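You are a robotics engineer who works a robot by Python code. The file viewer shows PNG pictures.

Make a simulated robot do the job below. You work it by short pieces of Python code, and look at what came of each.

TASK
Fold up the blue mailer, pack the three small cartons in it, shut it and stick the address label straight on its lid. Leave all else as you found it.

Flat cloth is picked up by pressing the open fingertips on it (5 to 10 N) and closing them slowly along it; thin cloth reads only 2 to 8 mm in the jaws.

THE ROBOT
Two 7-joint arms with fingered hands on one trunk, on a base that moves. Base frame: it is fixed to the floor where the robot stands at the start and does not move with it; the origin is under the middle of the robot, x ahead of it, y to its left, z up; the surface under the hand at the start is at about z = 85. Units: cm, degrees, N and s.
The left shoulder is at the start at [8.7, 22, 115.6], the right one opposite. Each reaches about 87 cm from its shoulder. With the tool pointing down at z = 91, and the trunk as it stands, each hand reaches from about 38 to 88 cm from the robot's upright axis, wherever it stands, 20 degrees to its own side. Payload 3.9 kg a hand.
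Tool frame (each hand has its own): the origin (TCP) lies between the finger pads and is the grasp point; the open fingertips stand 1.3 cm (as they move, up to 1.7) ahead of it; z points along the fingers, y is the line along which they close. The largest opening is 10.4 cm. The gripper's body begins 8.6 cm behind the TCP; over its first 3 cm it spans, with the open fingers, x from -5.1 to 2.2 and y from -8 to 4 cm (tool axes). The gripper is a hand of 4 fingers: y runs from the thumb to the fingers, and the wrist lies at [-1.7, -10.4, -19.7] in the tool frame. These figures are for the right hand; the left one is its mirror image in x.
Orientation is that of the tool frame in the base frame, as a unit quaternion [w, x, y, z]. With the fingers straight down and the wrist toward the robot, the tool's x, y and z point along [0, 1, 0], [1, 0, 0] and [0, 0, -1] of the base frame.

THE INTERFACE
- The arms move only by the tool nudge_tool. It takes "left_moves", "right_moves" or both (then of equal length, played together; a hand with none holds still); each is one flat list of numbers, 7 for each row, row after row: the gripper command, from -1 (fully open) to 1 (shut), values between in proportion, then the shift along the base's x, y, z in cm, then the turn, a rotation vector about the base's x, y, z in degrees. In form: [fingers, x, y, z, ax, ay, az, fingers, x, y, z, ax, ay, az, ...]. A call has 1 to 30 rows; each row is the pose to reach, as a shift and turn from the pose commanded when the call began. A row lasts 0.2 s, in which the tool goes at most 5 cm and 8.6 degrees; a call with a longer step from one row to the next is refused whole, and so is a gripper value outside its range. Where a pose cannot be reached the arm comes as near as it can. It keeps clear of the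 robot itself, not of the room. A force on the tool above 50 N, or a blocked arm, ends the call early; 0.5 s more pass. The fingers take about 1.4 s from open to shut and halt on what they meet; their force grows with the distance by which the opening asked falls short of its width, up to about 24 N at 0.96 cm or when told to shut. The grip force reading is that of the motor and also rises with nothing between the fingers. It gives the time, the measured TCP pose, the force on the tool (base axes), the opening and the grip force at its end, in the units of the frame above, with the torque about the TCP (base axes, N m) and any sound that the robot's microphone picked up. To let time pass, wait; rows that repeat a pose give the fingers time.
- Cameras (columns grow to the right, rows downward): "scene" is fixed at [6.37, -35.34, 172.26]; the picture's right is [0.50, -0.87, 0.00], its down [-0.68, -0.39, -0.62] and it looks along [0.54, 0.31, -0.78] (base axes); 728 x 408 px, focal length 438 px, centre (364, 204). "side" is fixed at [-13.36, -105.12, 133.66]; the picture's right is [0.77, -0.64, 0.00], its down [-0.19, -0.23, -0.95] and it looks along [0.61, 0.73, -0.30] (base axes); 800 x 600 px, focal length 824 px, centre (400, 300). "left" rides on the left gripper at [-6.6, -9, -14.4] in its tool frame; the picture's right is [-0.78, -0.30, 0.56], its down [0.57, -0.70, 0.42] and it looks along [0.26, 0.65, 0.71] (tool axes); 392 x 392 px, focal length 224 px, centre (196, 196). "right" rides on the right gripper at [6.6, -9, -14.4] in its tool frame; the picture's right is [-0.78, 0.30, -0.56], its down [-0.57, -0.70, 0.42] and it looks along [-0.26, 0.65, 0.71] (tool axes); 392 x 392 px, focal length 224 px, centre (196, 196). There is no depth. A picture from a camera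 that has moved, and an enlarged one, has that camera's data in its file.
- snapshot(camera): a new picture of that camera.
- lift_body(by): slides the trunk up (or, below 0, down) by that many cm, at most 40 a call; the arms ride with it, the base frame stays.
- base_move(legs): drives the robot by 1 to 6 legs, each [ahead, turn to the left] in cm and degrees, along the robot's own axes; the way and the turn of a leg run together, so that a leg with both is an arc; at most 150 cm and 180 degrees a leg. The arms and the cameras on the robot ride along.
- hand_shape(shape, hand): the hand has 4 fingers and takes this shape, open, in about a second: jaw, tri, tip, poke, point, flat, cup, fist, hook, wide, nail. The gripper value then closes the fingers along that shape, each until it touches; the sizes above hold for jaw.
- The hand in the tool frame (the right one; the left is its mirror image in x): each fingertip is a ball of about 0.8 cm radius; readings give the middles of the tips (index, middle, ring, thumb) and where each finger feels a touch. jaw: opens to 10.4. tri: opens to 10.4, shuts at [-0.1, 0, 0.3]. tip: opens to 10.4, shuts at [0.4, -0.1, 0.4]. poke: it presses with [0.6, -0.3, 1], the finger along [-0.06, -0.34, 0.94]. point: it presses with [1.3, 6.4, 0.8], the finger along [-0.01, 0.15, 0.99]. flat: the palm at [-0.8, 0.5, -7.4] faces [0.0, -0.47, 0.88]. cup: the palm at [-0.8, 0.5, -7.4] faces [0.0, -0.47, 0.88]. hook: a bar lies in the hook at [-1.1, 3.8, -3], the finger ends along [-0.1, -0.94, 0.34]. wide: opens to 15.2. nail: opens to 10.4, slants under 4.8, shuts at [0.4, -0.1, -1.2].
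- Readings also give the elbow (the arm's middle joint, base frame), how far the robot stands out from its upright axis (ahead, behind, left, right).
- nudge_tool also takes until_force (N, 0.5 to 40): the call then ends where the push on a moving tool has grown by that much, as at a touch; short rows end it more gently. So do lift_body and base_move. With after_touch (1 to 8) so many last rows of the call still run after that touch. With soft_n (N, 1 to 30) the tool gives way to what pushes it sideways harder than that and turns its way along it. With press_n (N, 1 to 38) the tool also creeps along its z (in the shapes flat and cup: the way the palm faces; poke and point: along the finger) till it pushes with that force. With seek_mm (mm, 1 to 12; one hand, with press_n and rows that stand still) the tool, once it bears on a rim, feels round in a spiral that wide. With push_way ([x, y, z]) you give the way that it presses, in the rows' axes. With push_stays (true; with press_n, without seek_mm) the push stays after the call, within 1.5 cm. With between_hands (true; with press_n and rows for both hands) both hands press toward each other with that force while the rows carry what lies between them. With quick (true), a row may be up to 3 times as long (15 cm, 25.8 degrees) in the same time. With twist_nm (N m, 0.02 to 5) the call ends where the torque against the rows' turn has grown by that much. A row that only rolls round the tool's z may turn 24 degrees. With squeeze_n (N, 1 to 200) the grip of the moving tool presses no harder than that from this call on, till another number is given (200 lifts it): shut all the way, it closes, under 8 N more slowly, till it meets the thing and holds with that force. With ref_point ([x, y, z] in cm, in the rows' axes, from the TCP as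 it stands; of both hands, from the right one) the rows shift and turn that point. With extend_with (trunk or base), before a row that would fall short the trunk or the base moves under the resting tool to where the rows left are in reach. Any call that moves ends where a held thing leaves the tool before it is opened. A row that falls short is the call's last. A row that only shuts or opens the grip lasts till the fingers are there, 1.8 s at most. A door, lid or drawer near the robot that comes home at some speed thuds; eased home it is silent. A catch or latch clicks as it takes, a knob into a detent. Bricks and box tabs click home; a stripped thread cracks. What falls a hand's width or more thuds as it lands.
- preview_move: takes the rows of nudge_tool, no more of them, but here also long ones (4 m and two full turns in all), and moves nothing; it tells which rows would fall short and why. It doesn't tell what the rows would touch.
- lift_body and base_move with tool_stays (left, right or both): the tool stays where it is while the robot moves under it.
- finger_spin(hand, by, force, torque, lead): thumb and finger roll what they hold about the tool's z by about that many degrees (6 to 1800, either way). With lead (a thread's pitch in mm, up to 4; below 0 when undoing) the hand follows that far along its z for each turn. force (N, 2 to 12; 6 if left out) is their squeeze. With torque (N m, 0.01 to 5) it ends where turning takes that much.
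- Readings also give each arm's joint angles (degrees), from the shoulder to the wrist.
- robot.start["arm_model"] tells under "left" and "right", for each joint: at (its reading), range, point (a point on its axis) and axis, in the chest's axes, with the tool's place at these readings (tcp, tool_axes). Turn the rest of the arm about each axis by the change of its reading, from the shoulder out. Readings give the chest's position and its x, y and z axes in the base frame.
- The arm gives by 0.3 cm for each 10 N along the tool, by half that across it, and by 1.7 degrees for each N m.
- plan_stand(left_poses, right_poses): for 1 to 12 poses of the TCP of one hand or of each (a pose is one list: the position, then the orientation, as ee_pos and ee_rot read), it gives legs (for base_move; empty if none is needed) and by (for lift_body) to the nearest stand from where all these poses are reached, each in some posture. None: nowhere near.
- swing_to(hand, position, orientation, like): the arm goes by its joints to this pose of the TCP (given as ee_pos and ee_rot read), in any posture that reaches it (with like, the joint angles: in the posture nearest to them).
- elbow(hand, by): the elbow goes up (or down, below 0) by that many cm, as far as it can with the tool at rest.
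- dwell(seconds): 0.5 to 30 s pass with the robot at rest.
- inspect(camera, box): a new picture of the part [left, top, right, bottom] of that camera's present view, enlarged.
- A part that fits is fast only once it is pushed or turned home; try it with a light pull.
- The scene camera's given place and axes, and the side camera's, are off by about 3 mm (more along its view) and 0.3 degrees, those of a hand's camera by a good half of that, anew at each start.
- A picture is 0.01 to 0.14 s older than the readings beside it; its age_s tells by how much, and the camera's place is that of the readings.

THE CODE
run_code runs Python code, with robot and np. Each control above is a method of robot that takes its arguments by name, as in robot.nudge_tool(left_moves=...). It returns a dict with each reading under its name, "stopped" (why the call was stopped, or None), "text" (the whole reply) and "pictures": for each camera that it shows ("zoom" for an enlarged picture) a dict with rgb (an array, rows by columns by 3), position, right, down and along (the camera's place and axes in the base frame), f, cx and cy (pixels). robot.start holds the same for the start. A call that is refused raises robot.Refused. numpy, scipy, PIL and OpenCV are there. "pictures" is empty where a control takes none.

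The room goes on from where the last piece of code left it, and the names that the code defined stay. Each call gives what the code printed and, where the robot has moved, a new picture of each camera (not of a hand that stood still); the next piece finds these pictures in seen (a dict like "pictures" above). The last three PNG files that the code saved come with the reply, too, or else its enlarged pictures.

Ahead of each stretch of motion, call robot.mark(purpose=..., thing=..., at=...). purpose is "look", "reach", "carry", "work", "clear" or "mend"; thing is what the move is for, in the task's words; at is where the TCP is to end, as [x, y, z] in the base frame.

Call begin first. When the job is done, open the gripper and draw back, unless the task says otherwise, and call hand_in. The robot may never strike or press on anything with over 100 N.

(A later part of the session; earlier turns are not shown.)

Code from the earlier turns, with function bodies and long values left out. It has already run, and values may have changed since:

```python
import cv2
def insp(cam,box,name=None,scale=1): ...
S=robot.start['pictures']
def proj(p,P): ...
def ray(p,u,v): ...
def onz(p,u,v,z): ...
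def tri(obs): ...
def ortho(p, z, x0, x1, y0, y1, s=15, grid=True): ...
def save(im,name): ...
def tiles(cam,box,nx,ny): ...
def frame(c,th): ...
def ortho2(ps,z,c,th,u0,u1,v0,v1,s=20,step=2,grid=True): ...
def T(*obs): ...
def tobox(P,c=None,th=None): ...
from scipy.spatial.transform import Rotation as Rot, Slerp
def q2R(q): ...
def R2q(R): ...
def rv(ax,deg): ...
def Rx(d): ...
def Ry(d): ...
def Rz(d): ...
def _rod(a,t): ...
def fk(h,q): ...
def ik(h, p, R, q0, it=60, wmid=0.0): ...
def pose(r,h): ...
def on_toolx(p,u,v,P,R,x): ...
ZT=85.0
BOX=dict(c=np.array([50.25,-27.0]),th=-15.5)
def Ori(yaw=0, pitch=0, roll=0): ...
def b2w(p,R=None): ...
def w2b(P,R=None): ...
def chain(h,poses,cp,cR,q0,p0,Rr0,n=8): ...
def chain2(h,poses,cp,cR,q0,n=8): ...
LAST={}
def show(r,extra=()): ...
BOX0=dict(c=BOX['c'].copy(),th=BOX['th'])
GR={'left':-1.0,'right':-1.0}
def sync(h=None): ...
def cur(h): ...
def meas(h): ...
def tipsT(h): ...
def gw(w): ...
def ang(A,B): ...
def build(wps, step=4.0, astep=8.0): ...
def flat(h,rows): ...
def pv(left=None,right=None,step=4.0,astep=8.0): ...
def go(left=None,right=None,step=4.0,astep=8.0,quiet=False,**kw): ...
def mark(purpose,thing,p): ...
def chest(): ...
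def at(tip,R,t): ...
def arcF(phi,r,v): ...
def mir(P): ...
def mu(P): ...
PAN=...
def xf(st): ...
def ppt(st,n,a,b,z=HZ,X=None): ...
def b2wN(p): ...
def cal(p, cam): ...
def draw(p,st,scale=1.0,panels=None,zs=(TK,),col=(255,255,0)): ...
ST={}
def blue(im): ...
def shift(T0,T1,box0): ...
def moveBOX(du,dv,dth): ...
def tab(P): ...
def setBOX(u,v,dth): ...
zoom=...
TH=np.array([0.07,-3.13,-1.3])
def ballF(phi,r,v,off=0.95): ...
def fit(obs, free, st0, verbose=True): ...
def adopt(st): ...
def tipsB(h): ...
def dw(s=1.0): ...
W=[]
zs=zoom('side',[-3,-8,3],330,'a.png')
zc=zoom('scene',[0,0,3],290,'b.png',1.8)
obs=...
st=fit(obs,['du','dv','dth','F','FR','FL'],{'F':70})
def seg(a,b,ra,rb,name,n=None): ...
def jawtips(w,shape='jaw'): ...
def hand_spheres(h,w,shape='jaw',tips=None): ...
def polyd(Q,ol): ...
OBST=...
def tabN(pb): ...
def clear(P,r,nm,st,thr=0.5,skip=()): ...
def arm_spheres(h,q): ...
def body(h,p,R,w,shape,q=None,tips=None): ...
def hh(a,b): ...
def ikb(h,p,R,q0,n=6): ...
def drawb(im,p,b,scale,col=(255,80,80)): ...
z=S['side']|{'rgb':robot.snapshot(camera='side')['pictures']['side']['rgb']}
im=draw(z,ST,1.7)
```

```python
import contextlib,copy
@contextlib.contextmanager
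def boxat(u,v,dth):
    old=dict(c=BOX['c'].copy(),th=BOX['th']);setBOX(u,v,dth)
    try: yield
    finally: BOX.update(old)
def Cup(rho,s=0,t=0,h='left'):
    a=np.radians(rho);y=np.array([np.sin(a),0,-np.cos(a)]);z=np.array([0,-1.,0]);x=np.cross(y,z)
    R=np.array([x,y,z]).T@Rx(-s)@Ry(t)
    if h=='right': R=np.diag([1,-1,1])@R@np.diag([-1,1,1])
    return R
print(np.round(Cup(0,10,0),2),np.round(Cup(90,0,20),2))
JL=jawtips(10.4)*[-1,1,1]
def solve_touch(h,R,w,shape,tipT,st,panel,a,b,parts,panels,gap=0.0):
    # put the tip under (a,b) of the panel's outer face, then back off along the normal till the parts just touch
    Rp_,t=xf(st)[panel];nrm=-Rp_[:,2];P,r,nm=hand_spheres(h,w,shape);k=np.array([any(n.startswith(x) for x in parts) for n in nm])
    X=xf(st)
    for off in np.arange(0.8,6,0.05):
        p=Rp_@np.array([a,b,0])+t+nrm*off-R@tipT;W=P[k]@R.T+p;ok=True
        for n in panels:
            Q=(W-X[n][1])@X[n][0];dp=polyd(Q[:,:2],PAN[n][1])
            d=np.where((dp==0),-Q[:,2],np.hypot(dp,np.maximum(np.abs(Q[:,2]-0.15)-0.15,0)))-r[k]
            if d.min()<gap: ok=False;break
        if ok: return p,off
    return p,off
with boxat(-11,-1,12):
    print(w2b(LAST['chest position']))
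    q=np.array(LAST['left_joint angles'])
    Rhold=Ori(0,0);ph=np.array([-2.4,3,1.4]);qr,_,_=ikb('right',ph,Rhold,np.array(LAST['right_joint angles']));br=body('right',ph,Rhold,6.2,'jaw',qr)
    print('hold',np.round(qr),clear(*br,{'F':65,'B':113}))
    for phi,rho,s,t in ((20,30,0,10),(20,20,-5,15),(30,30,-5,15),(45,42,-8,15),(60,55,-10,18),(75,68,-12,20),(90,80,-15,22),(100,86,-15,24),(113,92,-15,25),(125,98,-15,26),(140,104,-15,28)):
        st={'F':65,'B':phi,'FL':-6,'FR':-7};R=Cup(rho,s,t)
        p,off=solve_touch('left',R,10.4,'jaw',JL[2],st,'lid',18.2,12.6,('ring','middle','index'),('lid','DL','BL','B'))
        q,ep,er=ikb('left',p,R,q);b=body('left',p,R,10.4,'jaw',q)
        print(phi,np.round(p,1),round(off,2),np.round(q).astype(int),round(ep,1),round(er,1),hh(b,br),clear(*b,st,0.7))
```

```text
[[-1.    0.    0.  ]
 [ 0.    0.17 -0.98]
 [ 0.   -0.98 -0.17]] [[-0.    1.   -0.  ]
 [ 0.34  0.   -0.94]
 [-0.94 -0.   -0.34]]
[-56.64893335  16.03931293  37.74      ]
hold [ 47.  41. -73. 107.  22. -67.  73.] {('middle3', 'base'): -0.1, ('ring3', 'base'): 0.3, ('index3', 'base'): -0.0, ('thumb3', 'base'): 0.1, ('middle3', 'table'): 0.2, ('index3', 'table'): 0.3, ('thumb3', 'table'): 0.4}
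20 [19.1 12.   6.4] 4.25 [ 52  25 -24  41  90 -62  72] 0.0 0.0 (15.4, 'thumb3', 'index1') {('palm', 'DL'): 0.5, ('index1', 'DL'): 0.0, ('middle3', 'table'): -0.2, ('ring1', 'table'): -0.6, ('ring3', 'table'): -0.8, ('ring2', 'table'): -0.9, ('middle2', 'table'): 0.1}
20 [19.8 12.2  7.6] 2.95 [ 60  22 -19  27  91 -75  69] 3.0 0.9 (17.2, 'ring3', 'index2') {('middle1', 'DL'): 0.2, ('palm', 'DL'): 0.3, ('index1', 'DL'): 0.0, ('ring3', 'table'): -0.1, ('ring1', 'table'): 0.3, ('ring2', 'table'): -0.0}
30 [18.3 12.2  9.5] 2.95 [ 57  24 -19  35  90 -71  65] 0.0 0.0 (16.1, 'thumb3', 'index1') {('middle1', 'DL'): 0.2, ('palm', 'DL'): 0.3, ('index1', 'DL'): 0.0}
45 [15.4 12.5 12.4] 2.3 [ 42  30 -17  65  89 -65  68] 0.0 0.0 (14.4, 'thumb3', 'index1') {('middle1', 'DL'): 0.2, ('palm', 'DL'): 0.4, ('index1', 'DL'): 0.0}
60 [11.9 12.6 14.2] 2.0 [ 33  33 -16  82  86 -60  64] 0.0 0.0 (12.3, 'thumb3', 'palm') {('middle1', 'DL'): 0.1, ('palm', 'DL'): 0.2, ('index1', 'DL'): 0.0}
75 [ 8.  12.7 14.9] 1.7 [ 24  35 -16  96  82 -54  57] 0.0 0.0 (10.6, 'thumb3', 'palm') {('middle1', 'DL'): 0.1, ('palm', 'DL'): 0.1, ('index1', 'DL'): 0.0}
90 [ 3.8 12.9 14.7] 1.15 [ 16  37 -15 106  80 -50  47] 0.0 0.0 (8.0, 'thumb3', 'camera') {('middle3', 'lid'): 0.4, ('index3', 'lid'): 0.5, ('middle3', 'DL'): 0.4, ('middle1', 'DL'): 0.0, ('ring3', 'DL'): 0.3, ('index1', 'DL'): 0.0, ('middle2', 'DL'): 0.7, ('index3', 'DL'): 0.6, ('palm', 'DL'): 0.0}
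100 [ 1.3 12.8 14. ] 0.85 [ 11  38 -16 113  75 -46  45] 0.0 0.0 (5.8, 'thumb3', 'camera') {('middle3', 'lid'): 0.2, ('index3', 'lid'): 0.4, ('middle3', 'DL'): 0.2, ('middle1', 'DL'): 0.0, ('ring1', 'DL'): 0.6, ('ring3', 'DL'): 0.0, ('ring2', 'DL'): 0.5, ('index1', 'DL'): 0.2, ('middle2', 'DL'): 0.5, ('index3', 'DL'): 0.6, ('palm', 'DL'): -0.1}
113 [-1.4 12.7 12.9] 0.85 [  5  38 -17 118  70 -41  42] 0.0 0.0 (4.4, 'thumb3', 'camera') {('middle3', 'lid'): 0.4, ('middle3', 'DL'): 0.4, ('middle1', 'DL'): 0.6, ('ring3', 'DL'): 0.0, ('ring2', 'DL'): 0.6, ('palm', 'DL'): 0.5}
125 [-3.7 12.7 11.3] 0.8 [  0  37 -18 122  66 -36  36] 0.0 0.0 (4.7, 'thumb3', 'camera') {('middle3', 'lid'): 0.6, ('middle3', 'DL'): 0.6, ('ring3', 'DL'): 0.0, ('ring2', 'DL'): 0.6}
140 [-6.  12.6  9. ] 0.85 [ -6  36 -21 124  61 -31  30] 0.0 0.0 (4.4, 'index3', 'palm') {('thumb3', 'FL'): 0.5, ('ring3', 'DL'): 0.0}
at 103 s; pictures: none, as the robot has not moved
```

```python
with boxat(-9.8,-0.5,20):
    print(w2b(LAST['chest position']))
    q0=np.array([52,25,-24,45,90,-62,72.])
    for rho,s,t in ((10,-10,0),(20,-10,0),(20,-15,0),(30,-15,0),(30,-15,10),(30,-10,0),(40,-15,10),(20,-15,-15),(30,-20,-10)):
        R=Cup(rho,s,t);P,r_,nm=hand_spheres('left',10.4,'jaw')
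        p=np.array([18.6,13.0,0])-R@JL[2];p[2]=0.35-((P@R.T)[:,2]-r_).min()
        q,ep,er=ikb('left',p,R,q0);b=body('left',p,R,10.4,'jaw',q)
        # lowest flat height of the blank that clears the fingers
        for hgt in np.arange(2,9,0.1):
            c=clear(*b,{'F':65,'dz':hgt},0.2,skip=('table',))
            if not c: break
        print(rho,s,t,np.round(p,1),np.round(q).astype(int),round(ep,1),'need',round(hgt,1),clear(*b,{'F':65,'dz':hgt},0.8))
```

```text
[-55.16403013  23.70780502  37.74      ]
10 -10 0 [21.  14.   7.9] [ 47  29 -16  44  98 -65  90] 0.0 need 4.1 {('index2', 'DL'): 0.7, ('index1', 'DL'): 0.3, ('ring3', 'table'): 0.4, ('ring1', 'table'): 0.3, ('ring2', 'table'): 0.4}
20 -10 0 [19.9 14.   8.2] [ 39  30 -16  57  96 -59  87] 0.0 need 4.8 {('index2', 'DL'): 0.6, ('index3', 'DL'): 0.8, ('index1', 'DL'): 0.2, ('ring3', 'table'): 0.4, ('ring1', 'table'): 0.3, ('ring2', 'table'): 0.4}
20 -15 0 [19.9 14.5  8.4] [ 41  29 -12  50 101 -63  79] 0.0 need 4.7 {('index2', 'DL'): 0.5, ('index3', 'DL'): 0.3, ('index1', 'DL'): 0.2, ('ring3', 'table'): 0.6, ('ring1', 'table'): 0.3, ('ring2', 'table'): 0.4}
30 -15 0 [18.8 14.5  8.5] [ 36  29 -12  58 100 -58  72] 0.0 need 5.4 {('index2', 'DL'): 0.5, ('index3', 'DL'): 0.4, ('index1', 'DL'): 0.2, ('ring3', 'table'): 0.6, ('ring1', 'table'): 0.3, ('ring2', 'table'): 0.4}
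30 -15 10 [18.6 14.   8.2] [ 45  28 -14  45 100 -66  63] 0.0 need 5.9 {('index1', 'DL'): 0.3, ('ring3', 'table'): 0.4, ('ring1', 'table'): 0.3, ('ring2', 'table'): 0.4}
30 -10 0 [18.7 14.   8.3] [ 34  31 -16  65  94 -53  81] 0.0 need 5.5 {('index2', 'DL'): 0.6, ('index3', 'DL'): 0.8, ('index1', 'DL'): 0.3, ('ring3', 'table'): 0.4, ('ring1', 'table'): 0.3, ('ring2', 'table'): 0.4}
40 -15 10 [17.4 14.   8. ] [ 38  30 -14  56  99 -60  59] 0.0 need 6.5 {('index1', 'DL'): 0.2, ('ring3', 'table'): 0.4, ('ring1', 'table'): 0.4, ('ring2', 'table'): 0.4}
20 -15 -15 [19.9 15.4  8.5] [ 28  29 -12  69  97 -47  95] 0.0 need 4.6 {('index2', 'DL'): 0.5, ('index3', 'DL'): 0.2, ('index1', 'DL'): 0.7, ('ring1', 'table'): 0.3, ('ring2', 'table'): 0.4}
30 -20 -10 [18.9 15.6  8.8] [ 31  26  -6  60 104 -55  72] 0.0 need 5.7 {('index2', 'DL'): 0.7, ('index3', 'DL'): 0.3, ('ring1', 'table'): 0.3, ('ring2', 'table'): 0.4, ('palm', 'table'): 0.7}
at 103 s; pictures: none, as the robot has not moved
```

```python
NB=(-9.8,-0.5,20)
def inbox(fr,p,R):
    # pose given in the box frame fr -> present box frame
    with boxat(*fr): P,Q=b2w(p,R)
    return w2b(P,Q)
Rent=Cup(20,-12,0)
pre=inbox(NB,[19.9,25,18],Rent)
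sync()
pl,Rl=cur('left');pr,Rr=cur('right')
sl=Slerp([0,1],Rot.from_matrix([Rl,pre[1]]))
Rp=Ori(0,24.6)
Lw=[(pl+[0,0.3,3],Rl,-1),(pl+[3,5,11],sl(0.25).as_matrix(),-1),(pre[0],pre[1],-1)]
Rw=[(pr+[-0.3,0,0.9],Rr,None),(pr+[-0.6,2.5,1.3],Rr,None),([-8.6,3.5,5.4],Rp,None)]
q=np.array(LAST['left_joint angles']);qr=np.array(LAST['right_joint angles'])
rows=build({'left':Lw,'right':Rw})
for i,(a,b) in enumerate(zip(rows['left'],rows['right'])):
    if i%2==0 or i==len(rows['left'])-1:
        A=w2b(a[0],a[1]);B=w2b(b[0],b[1]);q,_,_=ikb('left',*A,q);qr,_,_=ikb('right',*B,qr)
        bl=body('left',*A,15.2,'wide',q);br=body('right',*B,4.5,'nail',qr,tipsT('right'))
        print(i,hh(bl,br),clear(*bl,ST),clear(*br,ST,0.3))
r=pv(Lw,Rw)
```

```text
0 (6.8, 'index2', 'index2') {} {}
2 (9.1, 'index3', 'index2') {} {}
4 (12.0, 'index3', 'index1') {} {}
6 (15.2, 'index3', 'index1') {} {}
8 (18.3, 'index3', 'index1') {} {}
10 (21.2, 'index3', 'index1') {} {}
12 (23.7, 'thumb3', 'index1') {} {}
14 (24.9, 'thumb3', 'index1') {} {}
16 (26.6, 'ring3', 'index1') {} {}
18 (26.6, 'ring3', 'index1') {} {}
20 (26.4, 'ring3', 'index1') {} {}
21 rows: every row is in reach
at 103 s; pictures: scene, side
```

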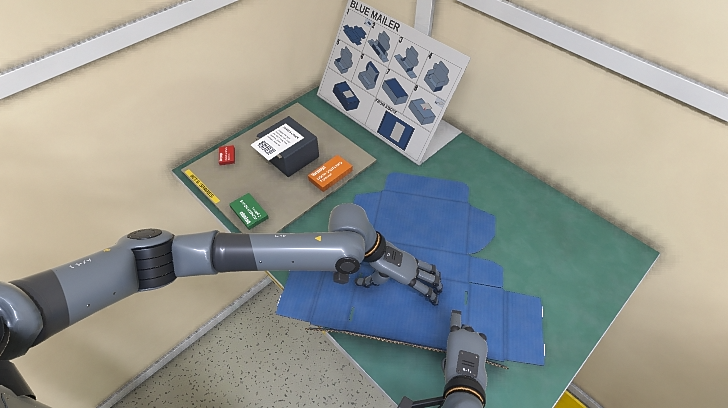

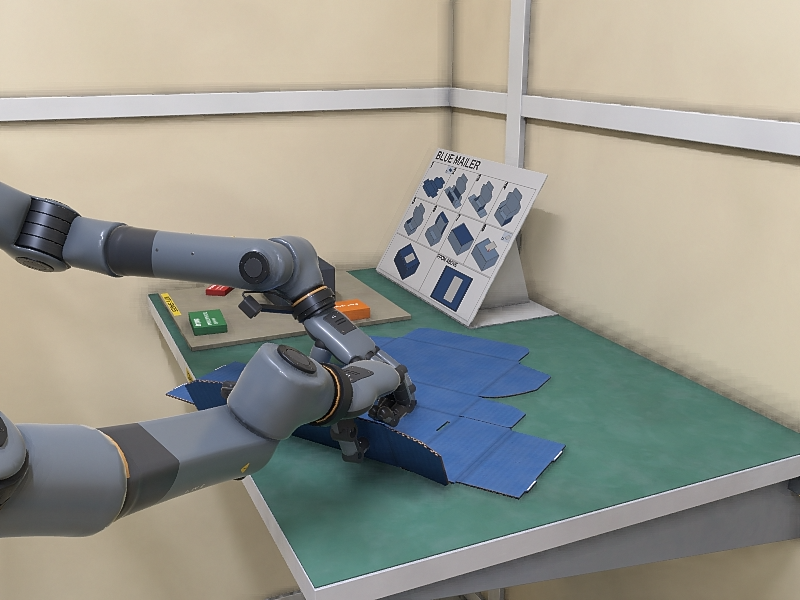

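```python
def shape(h,s):
    r=robot.hand_shape(shape=s,hand=h);GR[h]=-1.0
    for k,v in r.items():
        if k not in('text','pictures'): LAST[k]=v
    return r
pinch=ppt(ST,'F',-7.95-5.0,3.3)
mark('reach','blue mailer',pinch)
r=go(Lw,Rw,quiet=True)
shape('right','jaw');shape('left','jaw')
r=go(right=[(pinch,Rp,gw(5),2),(pinch,Rp,1,1)],squeeze_n=16)
z=zoom('side',[-8,0,4],260);save(draw(z,ST,1.5,panels=['base','F','FR','R','Ri','lid']),'a.png')
```

```text
ended early/short in chunk 0
t 114.5 stopped: None
left p [19.64 20.36 15.92] F [ 0.1 -0.9  0.5] w 9.41 g 0.1 q [ 32  47 -11  67 112 -67  87]
    tips [[22.15, 17.91, 11.0], [20.16, 18.25, 10.12], [17.99, 19.11, 9.23], [18.06, 22.17, 21.42]]
right p [-9.94  3.45  4.73] F [ 0.9 -0.3 -0.1] w 0.04 g 15.3 q [ 30  55 -65 115  -7 -33  68]
    tips [[-9.57, 4.15, 4.45], [-9.44, 2.38, 4.52], [-9.51, 0.49, 4.94], [-10.85, 3.43, 4.07]]
  > right_touch : [[0.69, -0.21, 0.35], [-1.09, -0.2, 0.45], None, [0.02, -0.52, 0.14]]
  > right joints allow a turn about the tool's z of : [120.0, -250.0]
at 116 s; pictures: scene, right, left, side, a.png
```

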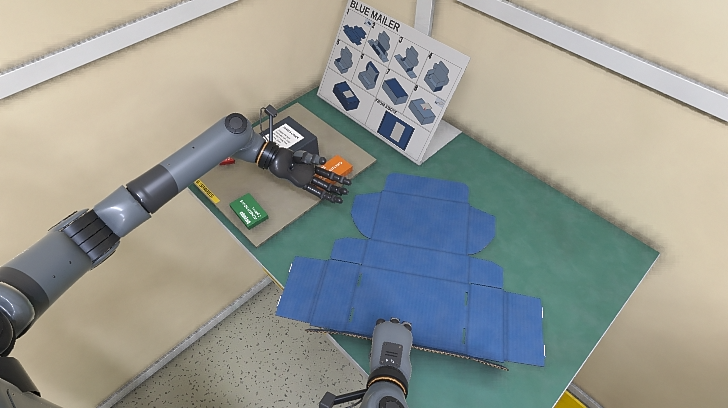

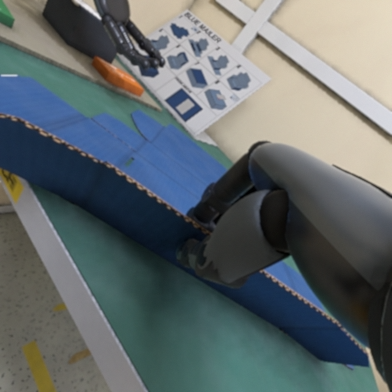

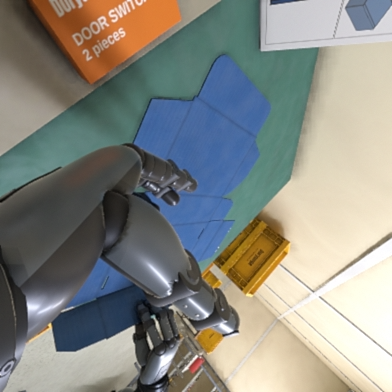

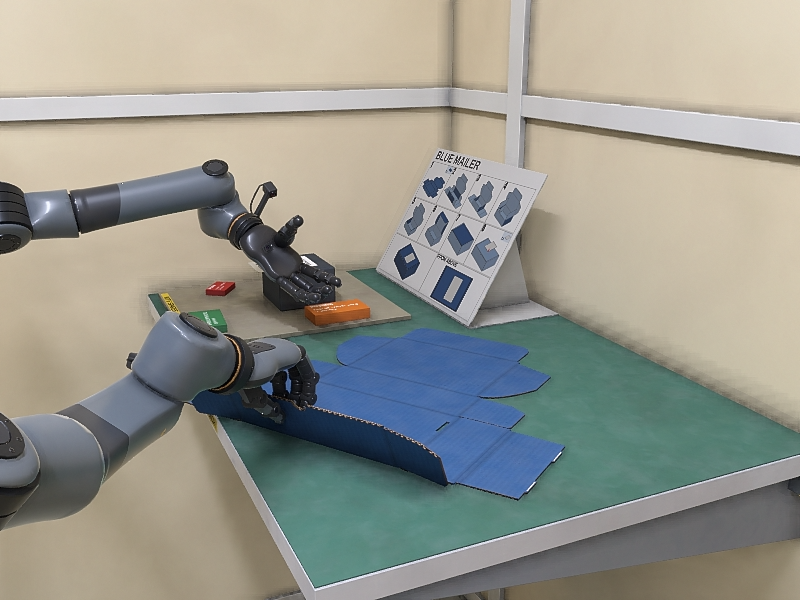

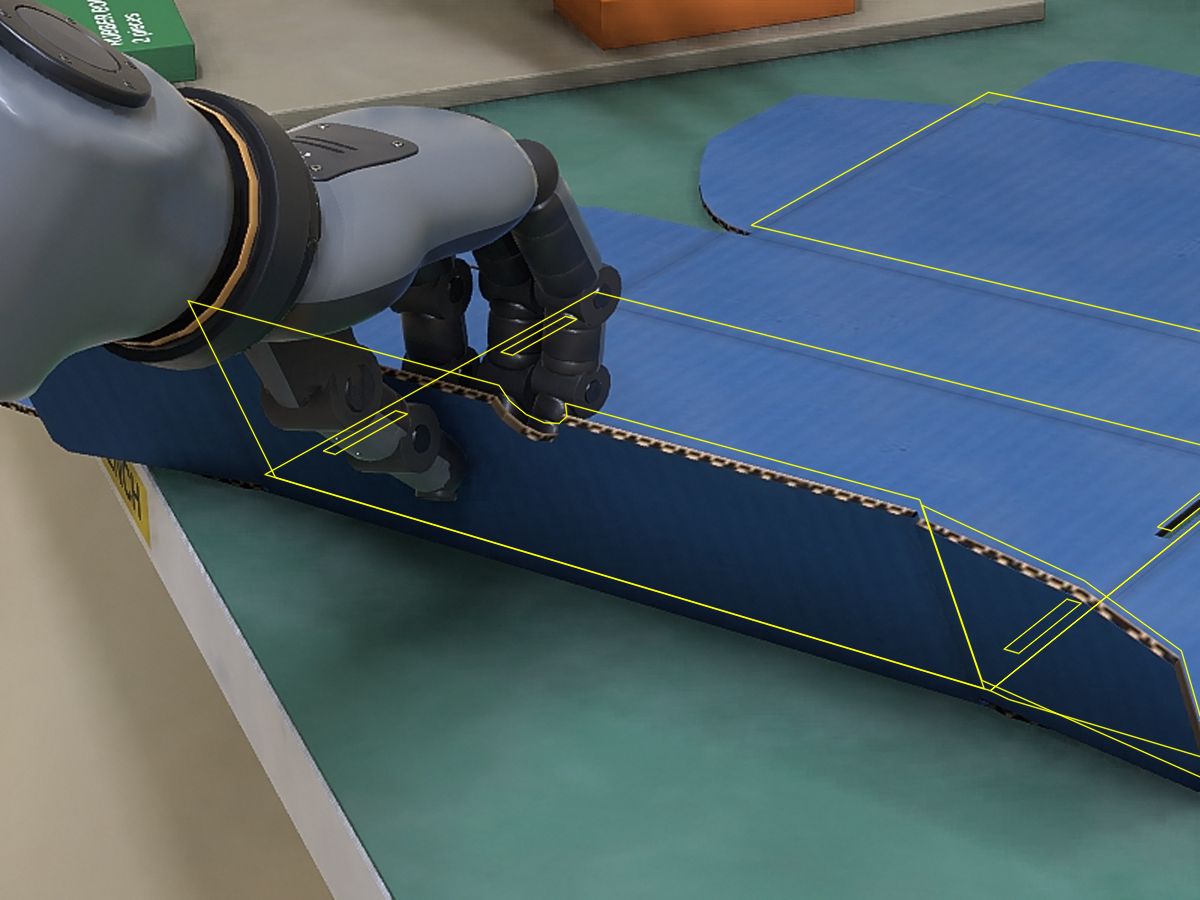

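```python
print(np.round(pre[0],2),np.round(meas('left')[0],2),ang(pre[1],meas('left')[1]),LAST['left_fingertips'],LAST['trunk travel left (down, up)'])
Rroll=Rx(9)
piv=np.array([-7.95,3.3,0.15])
p_new=Rroll@(pinch-piv)+piv+[0,0,8.3]
lift=inbox(NB,p_new,Rroll@Rp)
pr,Rr=cur('right')
sl=Slerp([0,1],Rot.from_matrix([Rr,lift[1]]))
Rw=[(pr+[0,0,2.0],Rr,1,2),(pr+(lift[0]-pr)*0.5+[0,0,1.3],sl(0.45).as_matrix(),1,3),(lift[0],lift[1],1,3)]
r=pv(right=Rw)
ent=inbox(NB,[19.9,14.0,8.55],Rent)
r=pv(left=[(pre[0],pre[1],-1),inbox(NB,[19.9,21.5,8.8],Rent),ent])
```

```text
[19.46 19.8  18.  ] [19.64 20.36 15.92] 2.505616708720764 [[-1.17, 5.92, 0.31], [1.03, 6.09, 0.4], [3.5, 6.06, 0.06], [-0.02, -6.0, 0.12]] [-68.0, 26.0]
8 rows: every row is in reach
6 rows: every row is in reach
at 118 s; pictures: scene, side
```

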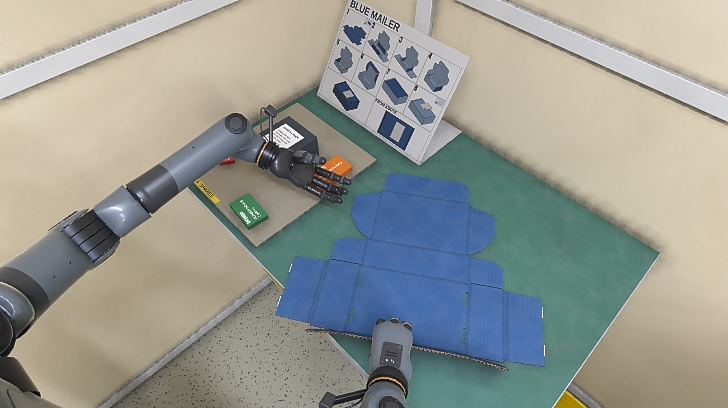

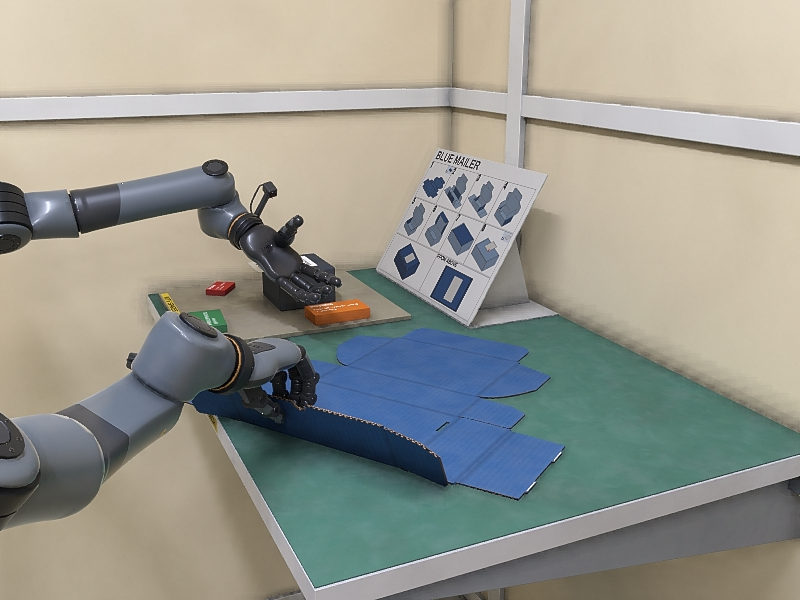

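```python
mark('work','blue mailer',lift[0])
r=go(right=Rw)
ST_old=dict(ST);setBOX(*NB)
zs=zoom('side',[8,0,4],430,'a.png',1.7);zc=zoom('scene',[8,0,4],380,'b.png',1.8)
```

```text
t 121.6 stopped: None
left p [19.62 20.37 15.94] F [ 0.  -0.2  0. ] w 9.41 g 0.1 q [ 32  47 -11  67 112 -67  87]
    tips [[22.14, 17.93, 11.02], [20.15, 18.27, 10.14], [17.98, 19.13, 9.25], [18.04, 22.19, 21.44]]
right p [-14.93   5.58  12.91] F [-0.6  0.8 -0.6] w 0.0 g 16.0 q [ 24  60 -59 136  -6 -54  79]
    tips [[-14.3, 6.16, 12.83], [-14.69, 4.46, 12.54], [-15.22, 2.6, 12.66], [-15.7, 5.85, 12.18]]
  > right_touch : [[0.69, -0.15, 0.26], [-1.05, -0.18, 0.38], [-3.02, -0.09, -0.06], [0.02, -0.4, 0.25]]
  > right joints allow a turn about the tool's z of : [80.0, -260.0]
at 124 s; pictures: scene, right, side, a.png, b.png
```

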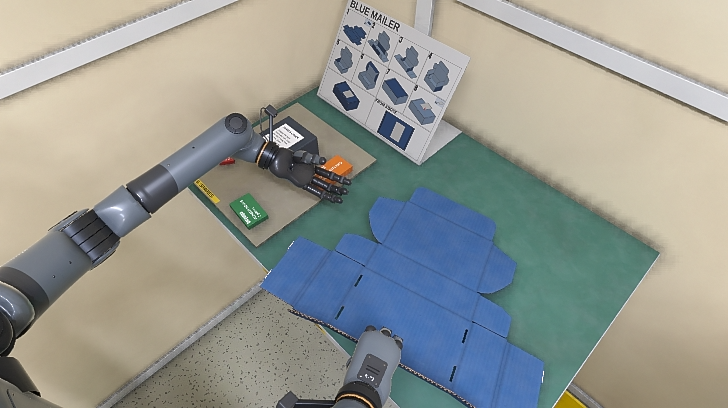

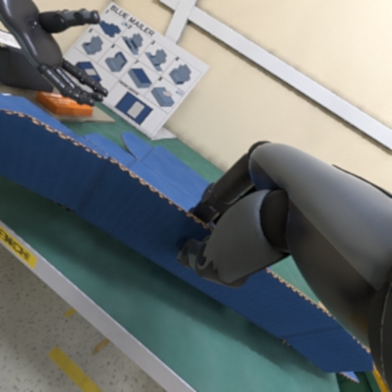

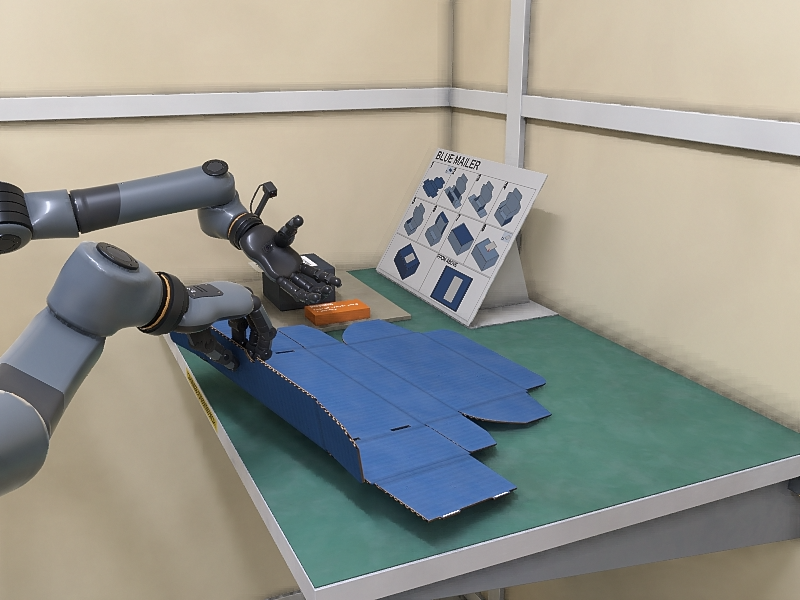

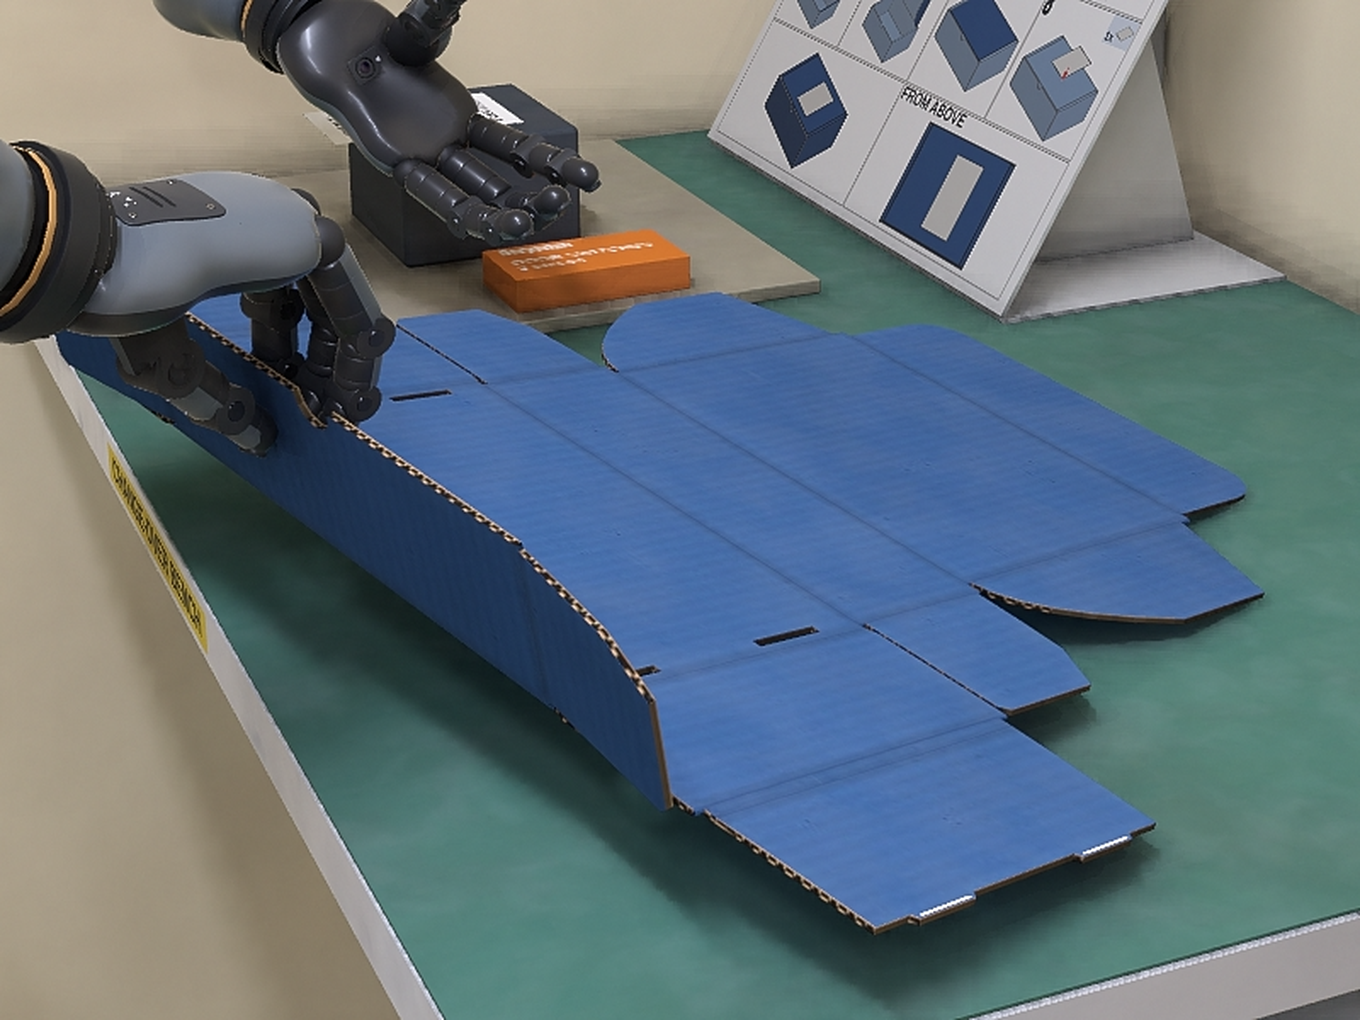

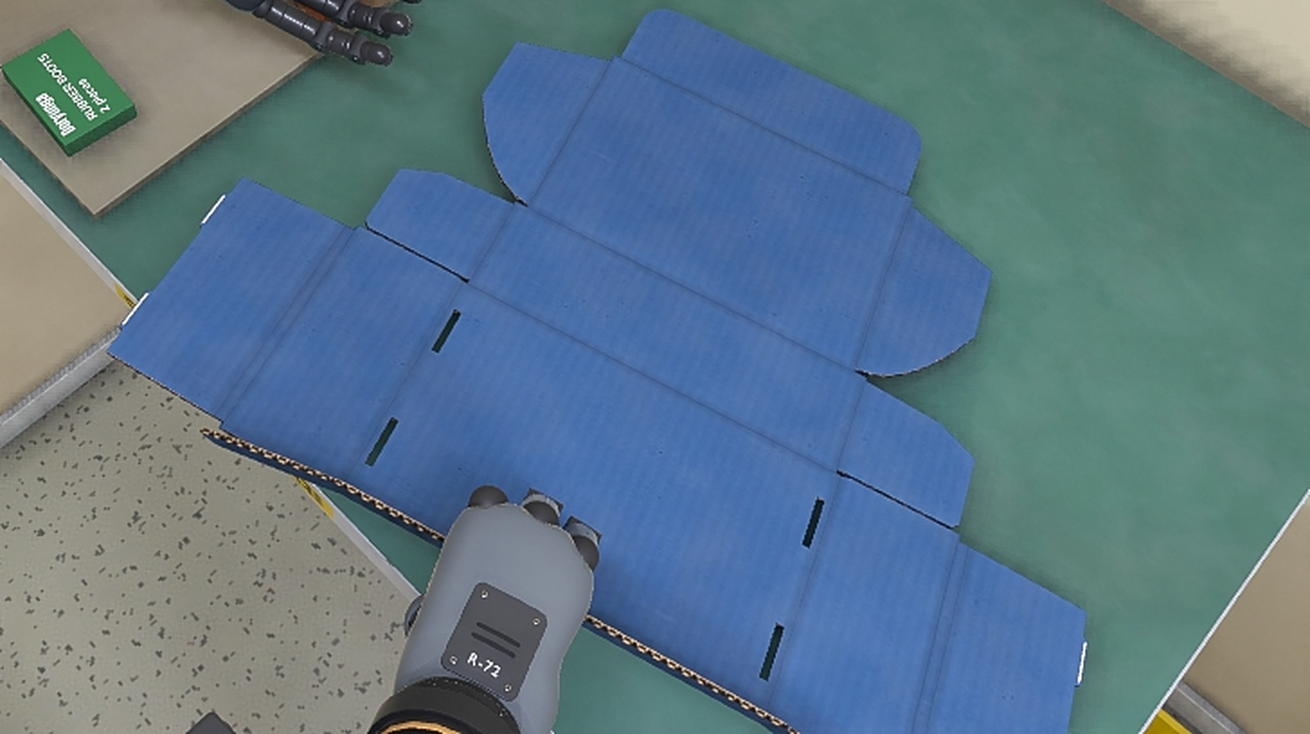

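```python
obs=[(zs,1.7,1155,824,'Ri',7.4,-27.55,.3),(zs,1.7,875,929,'Ri',-7.4,-27.55,.3),(zs,1.7,1264,593,'DR',27.95,-17.7,.3),(zs,1.7,1089,685,'BR',13.5,-19.6,.3),(zs,1.7,722,293,'DL',27.95,17.7,.3),(zs,1.7,478,310,'BL',13.5,19.6,.3),(zs,1.7,863,625,'base',7.95,-12.3,.3),(zs,1.7,487,383,'base',7.95,12.3,.3),(zs,1.7,521,541,'F',-15.3,-12.08,.3),(zs,1.7,1187,517,'lid',30.85,-11.3,.3),
(zc,1.8,1085,610,'Ri',7.4,-27.55,.3),(zc,1.8,108,350,'Li',-7.4,27.55,.3),(zc,1.8,247,179,'Li',7.4,27.55,.3),(zc,1.8,516,42,'DL',27.95,17.7,.3),(zc,1.8,991,270,'DR',27.95,-17.7,.3),(zc,1.8,399,169,'BL',13.5,19.6,.3),(zc,1.8,974,458,'BR',13.5,-19.6,.3),(zc,1.8,838,472,'base',7.95,-12.3,.3),(zc,1.8,469,280,'base',7.95,12.3,.3),(zc,1.8,617,56,'lid',30.85,11.3,.3),(zc,1.8,332,481,'F',-15.3,12.08,.3)]
stL=fit(obs,['du','dv','dth','dz','rx','ry','F','B','lid'],{'F':70,'dz':6,'rx':9,'ry':8,'FL':-6,'FR':-7})
for n,a,b in(('DL',18.6,15.5),('DL',22.15,17.7),('DL',25,17.7),('lid',18,11.3),('lid',23,11.3),('BL',13.5,19.6),('T',37.5,-9)): print(n,np.round(ppt(stL,n,a,b,0),2))
q=np.array(LAST['left_joint angles'])
for p in ([19.9,24,12],[19.9,21.5,8.8],[19.9,17,8.55],[19.9,14.0,8.55]):
    q,_,_=ikb('left',np.array(p),Rent,q);print(p,clear(*body('left',np.array(p),Rent,10.4,'jaw',q),stL,1.0))
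```

```text
{'du': -1.02, 'dv': 0.2, 'dth': -0.82, 'dz': 6.08, 'rx': 8.22, 'ry': 9.22, 'F': 63.88, 'B': 0.52, 'lid': 2.01} res [0.12 0.04 0.22 0.18 0.06 0.08 0.07 0.26 0.18 0.28 0.04 0.07 0.25 0.06
 0.09 0.05 0.02 0.08 0.3  0.23 0.15]
DL [17.6  15.68  5.55]
DL [21.16 17.86  5.45]
DL [23.99 17.87  5.12]
lid [16.94 11.52  5.02]
lid [21.91 11.53  4.44]
BL [12.59 19.71  6.79]
T [36.02 -8.53 -0.14]
[19.9, 24, 12] {}
[19.9, 21.5, 8.8] {('ring1', 'table'): 0.9, ('ring2', 'table'): 0.9}
[19.9, 17, 8.55] {('index2', 'DL'): 0.8, ('index3', 'DL'): 0.5, ('ring3', 'table'): 0.8, ('ring1', 'table'): 0.6, ('ring2', 'table'): 0.6}
[19.9, 14.0, 8.55] {('index3', 'lid'): 0.4, ('index2', 'DL'): 0.4, ('index3', 'DL'): 0.0, ('index1', 'DL'): 0.4, ('ring3', 'table'): 0.8, ('ring1', 'table'): 0.6, ('ring2', 'table'): 0.6}
at 124 s; pictures: none, as the robot has not moved
```

```python
Rent=Cup(15,-11,0)
ent=np.array([20.0,14.0,8.25])
q=np.array(LAST['left_joint angles'])
Lw=[([19.8,23.5,11],Rent,-1),([19.8,21,8.6],Rent,-1),(ent+[-0.2,3,0.05],Rent,-1,2),(ent,Rent,-1,2)]
for w in Lw:
    q,ep,_=ikb('left',np.array(w[0]),Rent,q);print(round(ep,1),clear(*body('left',np.array(w[0]),Rent,10.4,'jaw',q),stL,1.0))
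r=pv(left=Lw)
if 'every row' in r['text']:
    mark('reach','blue mailer',ent)
    r=go(left=Lw)
    stT={'F':64,'ry':-9.2,'dz':1.3}
    pd=ppt(stT,'F',-7.95-5.0,3.3)+[0,0,0.05];Rd=Ori(0,24.6-9.2)
    mark('work','blue mailer',pd)
    r=go(right=[(pd+[0,0,1.5],Rd,1,4),(pd,Rd,1,2)])
    zs=zoom('side',[8,0,4],430);save(draw(zs,stT,1.7),'a.png')
```

```text
0.0 {}
0.0 {('ring3', 'table'): 0.9, ('ring1', 'table'): 0.8, ('ring2', 'table'): 0.9}
0.0 {('ring3', 'table'): 0.6, ('ring1', 'table'): 0.5, ('ring2', 'table'): 0.6}
0.0 {('index3', 'lid'): 0.9, ('index2', 'DL'): 0.9, ('index3', 'DL'): 0.7, ('index1', 'DL'): 0.8, ('ring3', 'table'): 0.6, ('ring1', 'table'): 0.5, ('ring2', 'table'): 0.5}
7 rows: every row is in reach
t 128.7 stopped: None
left p [19.97 13.84  8.24] F [0.3 0.2 0.4] w 9.41 g 0.0 q [ 41  33 -20  56 102 -59  90]
    tips [[22.59, 12.44, 2.98], [20.5, 12.32, 2.26], [18.12, 12.67, 1.59], [18.39, 14.87, 14.08]]
right p [-9.89  2.74 12.96] F [-0.6 -0.4 -1.7] w 0.0 g 16.4 q [ 24  60 -59 136  -6 -54  79]
    tips [[-9.44, 3.46, 12.86], [-9.38, 1.72, 12.58], [-9.59, -0.27, 12.7], [-10.91, 2.8, 12.35]]
  > right_touch : [[0.73, -0.18, 0.27], [-1.05, -0.2, 0.3], [-3.02, -0.18, -0.19], [0.05, -0.48, 0.32]]
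  > left joints allow a turn about the tool's z of : [90.0, -20.0]
t 130.6 stopped: None
left p [19.73 13.95  8.42] F [ 0.6 -0.1 -0.7] w 9.41 g 0.1 q [ 41  34 -22  56 104 -58  90]
    tips [[22.35, 12.55, 3.16], [20.27, 12.43, 2.44], [17.89, 12.77, 1.77], [18.14, 14.98, 14.26]]
right p [-10.76   3.44   4.83] F [-2.1 -1.9  7.1] w 0.0 g 16.1 q [ 28  53 -68 128  -6 -60  73]
    tips [[-10.34, 4.13, 4.56], [-10.4, 2.35, 4.62], [-10.5, 0.45, 4.93], [-11.7, 3.45, 4.19]]
  > left_touch : [[-1.31, 3.78, -3.24], None, None, None]
  > right_touch : [[0.71, -0.21, 0.46], [-1.1, -0.35, 0.42], [-2.89, -0.36, -0.08], [0.01, -0.53, 0.18]]
  > right joints allow a turn about the tool's z of : [90.0, -70.0]
at 132 s; pictures: scene, right, left, side, a.png
```

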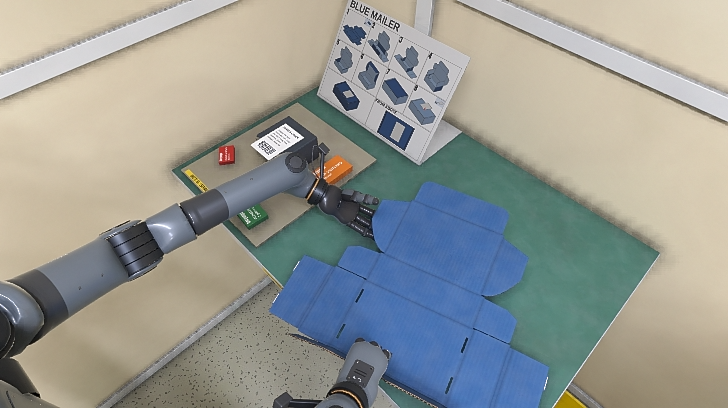

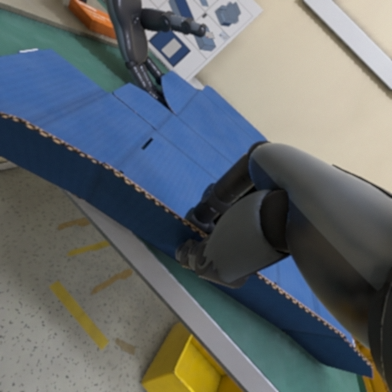

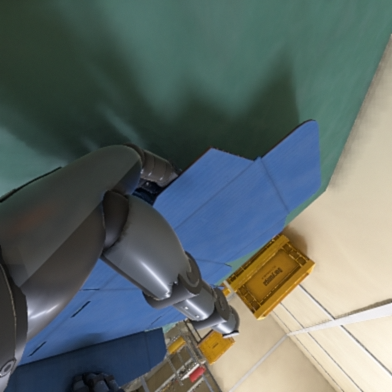

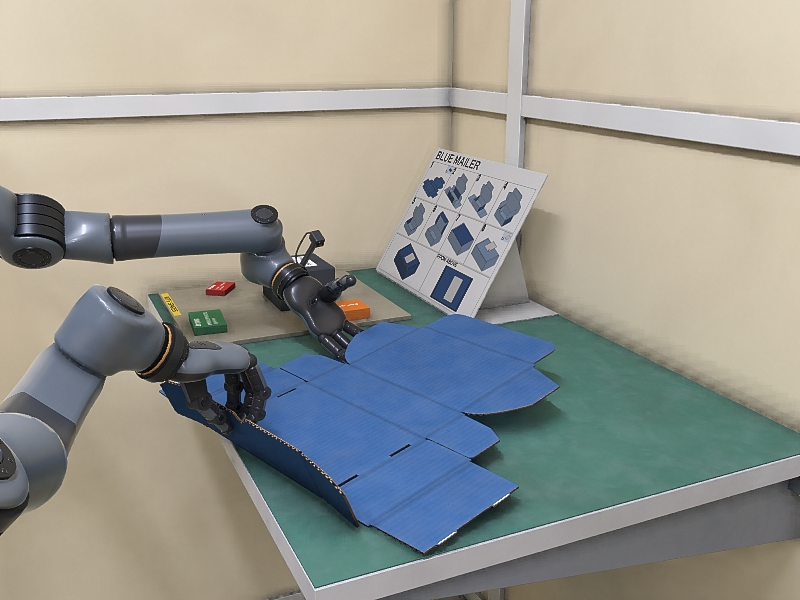

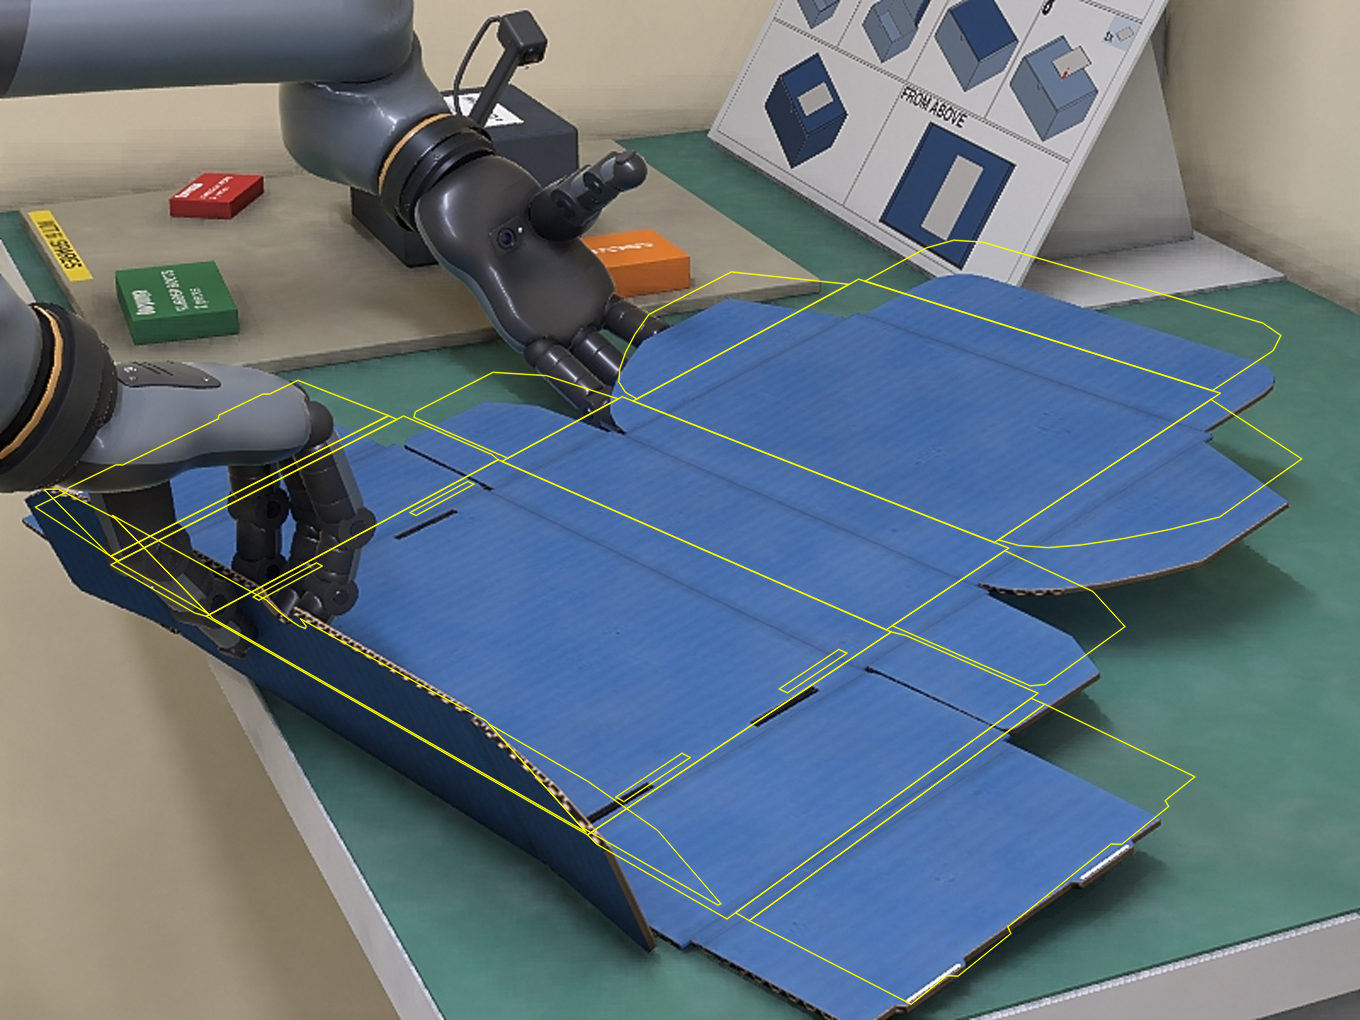

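```python
zc=zoom('scene',[8,0,4],380,'b.png',1.8)
obs=[(zs,1.7,1160,821,'Ri',7.4,-27.55,.3),(zs,1.7,1287,504,'DR',27.95,-17.7,.3),(zs,1.7,1099,674,'BR',13.5,-19.6,.3),(zs,1.7,722,300,'DL',27.95,17.7,.3),(zs,1.7,486,403,'BL',13.5,19.6,.3),(zs,1.7,866,669,'base',7.95,-12.3,.3),(zs,1.7,491,489,'base',7.95,12.3,.3),(zs,1.7,472,709,'F',-15.3,-12.08,.3),(zs,1.7,1211,433,'lid',30.85,-11.3,.3),(zs,1.7,22,521,'Li',-7.4,27.55,.3),(zs,1.7,692,940,'Ri',-7.7,-20.42,.3)]
stL=fit(obs,['du','dv','dth','dz','rx','ry','F','B','lid','DL'],{'F':64,'dz':1,'ry':-9,'FL':-6,'FR':-7})
save(draw(zc,stL,1.8),'b.png')
```

```text
{'du': -1.17, 'dv': 0.28, 'dth': -1.52, 'dz': 0.48, 'rx': -0.28, 'ry': -6.39, 'F': 73.13, 'B': 0.23, 'lid': 2.77, 'DL': 3.06} res [0.03 0.07 0.07 0.32 0.1  0.1  0.26 0.07 0.08 0.1  0.34]
at 134 s; pictures: b.png
```

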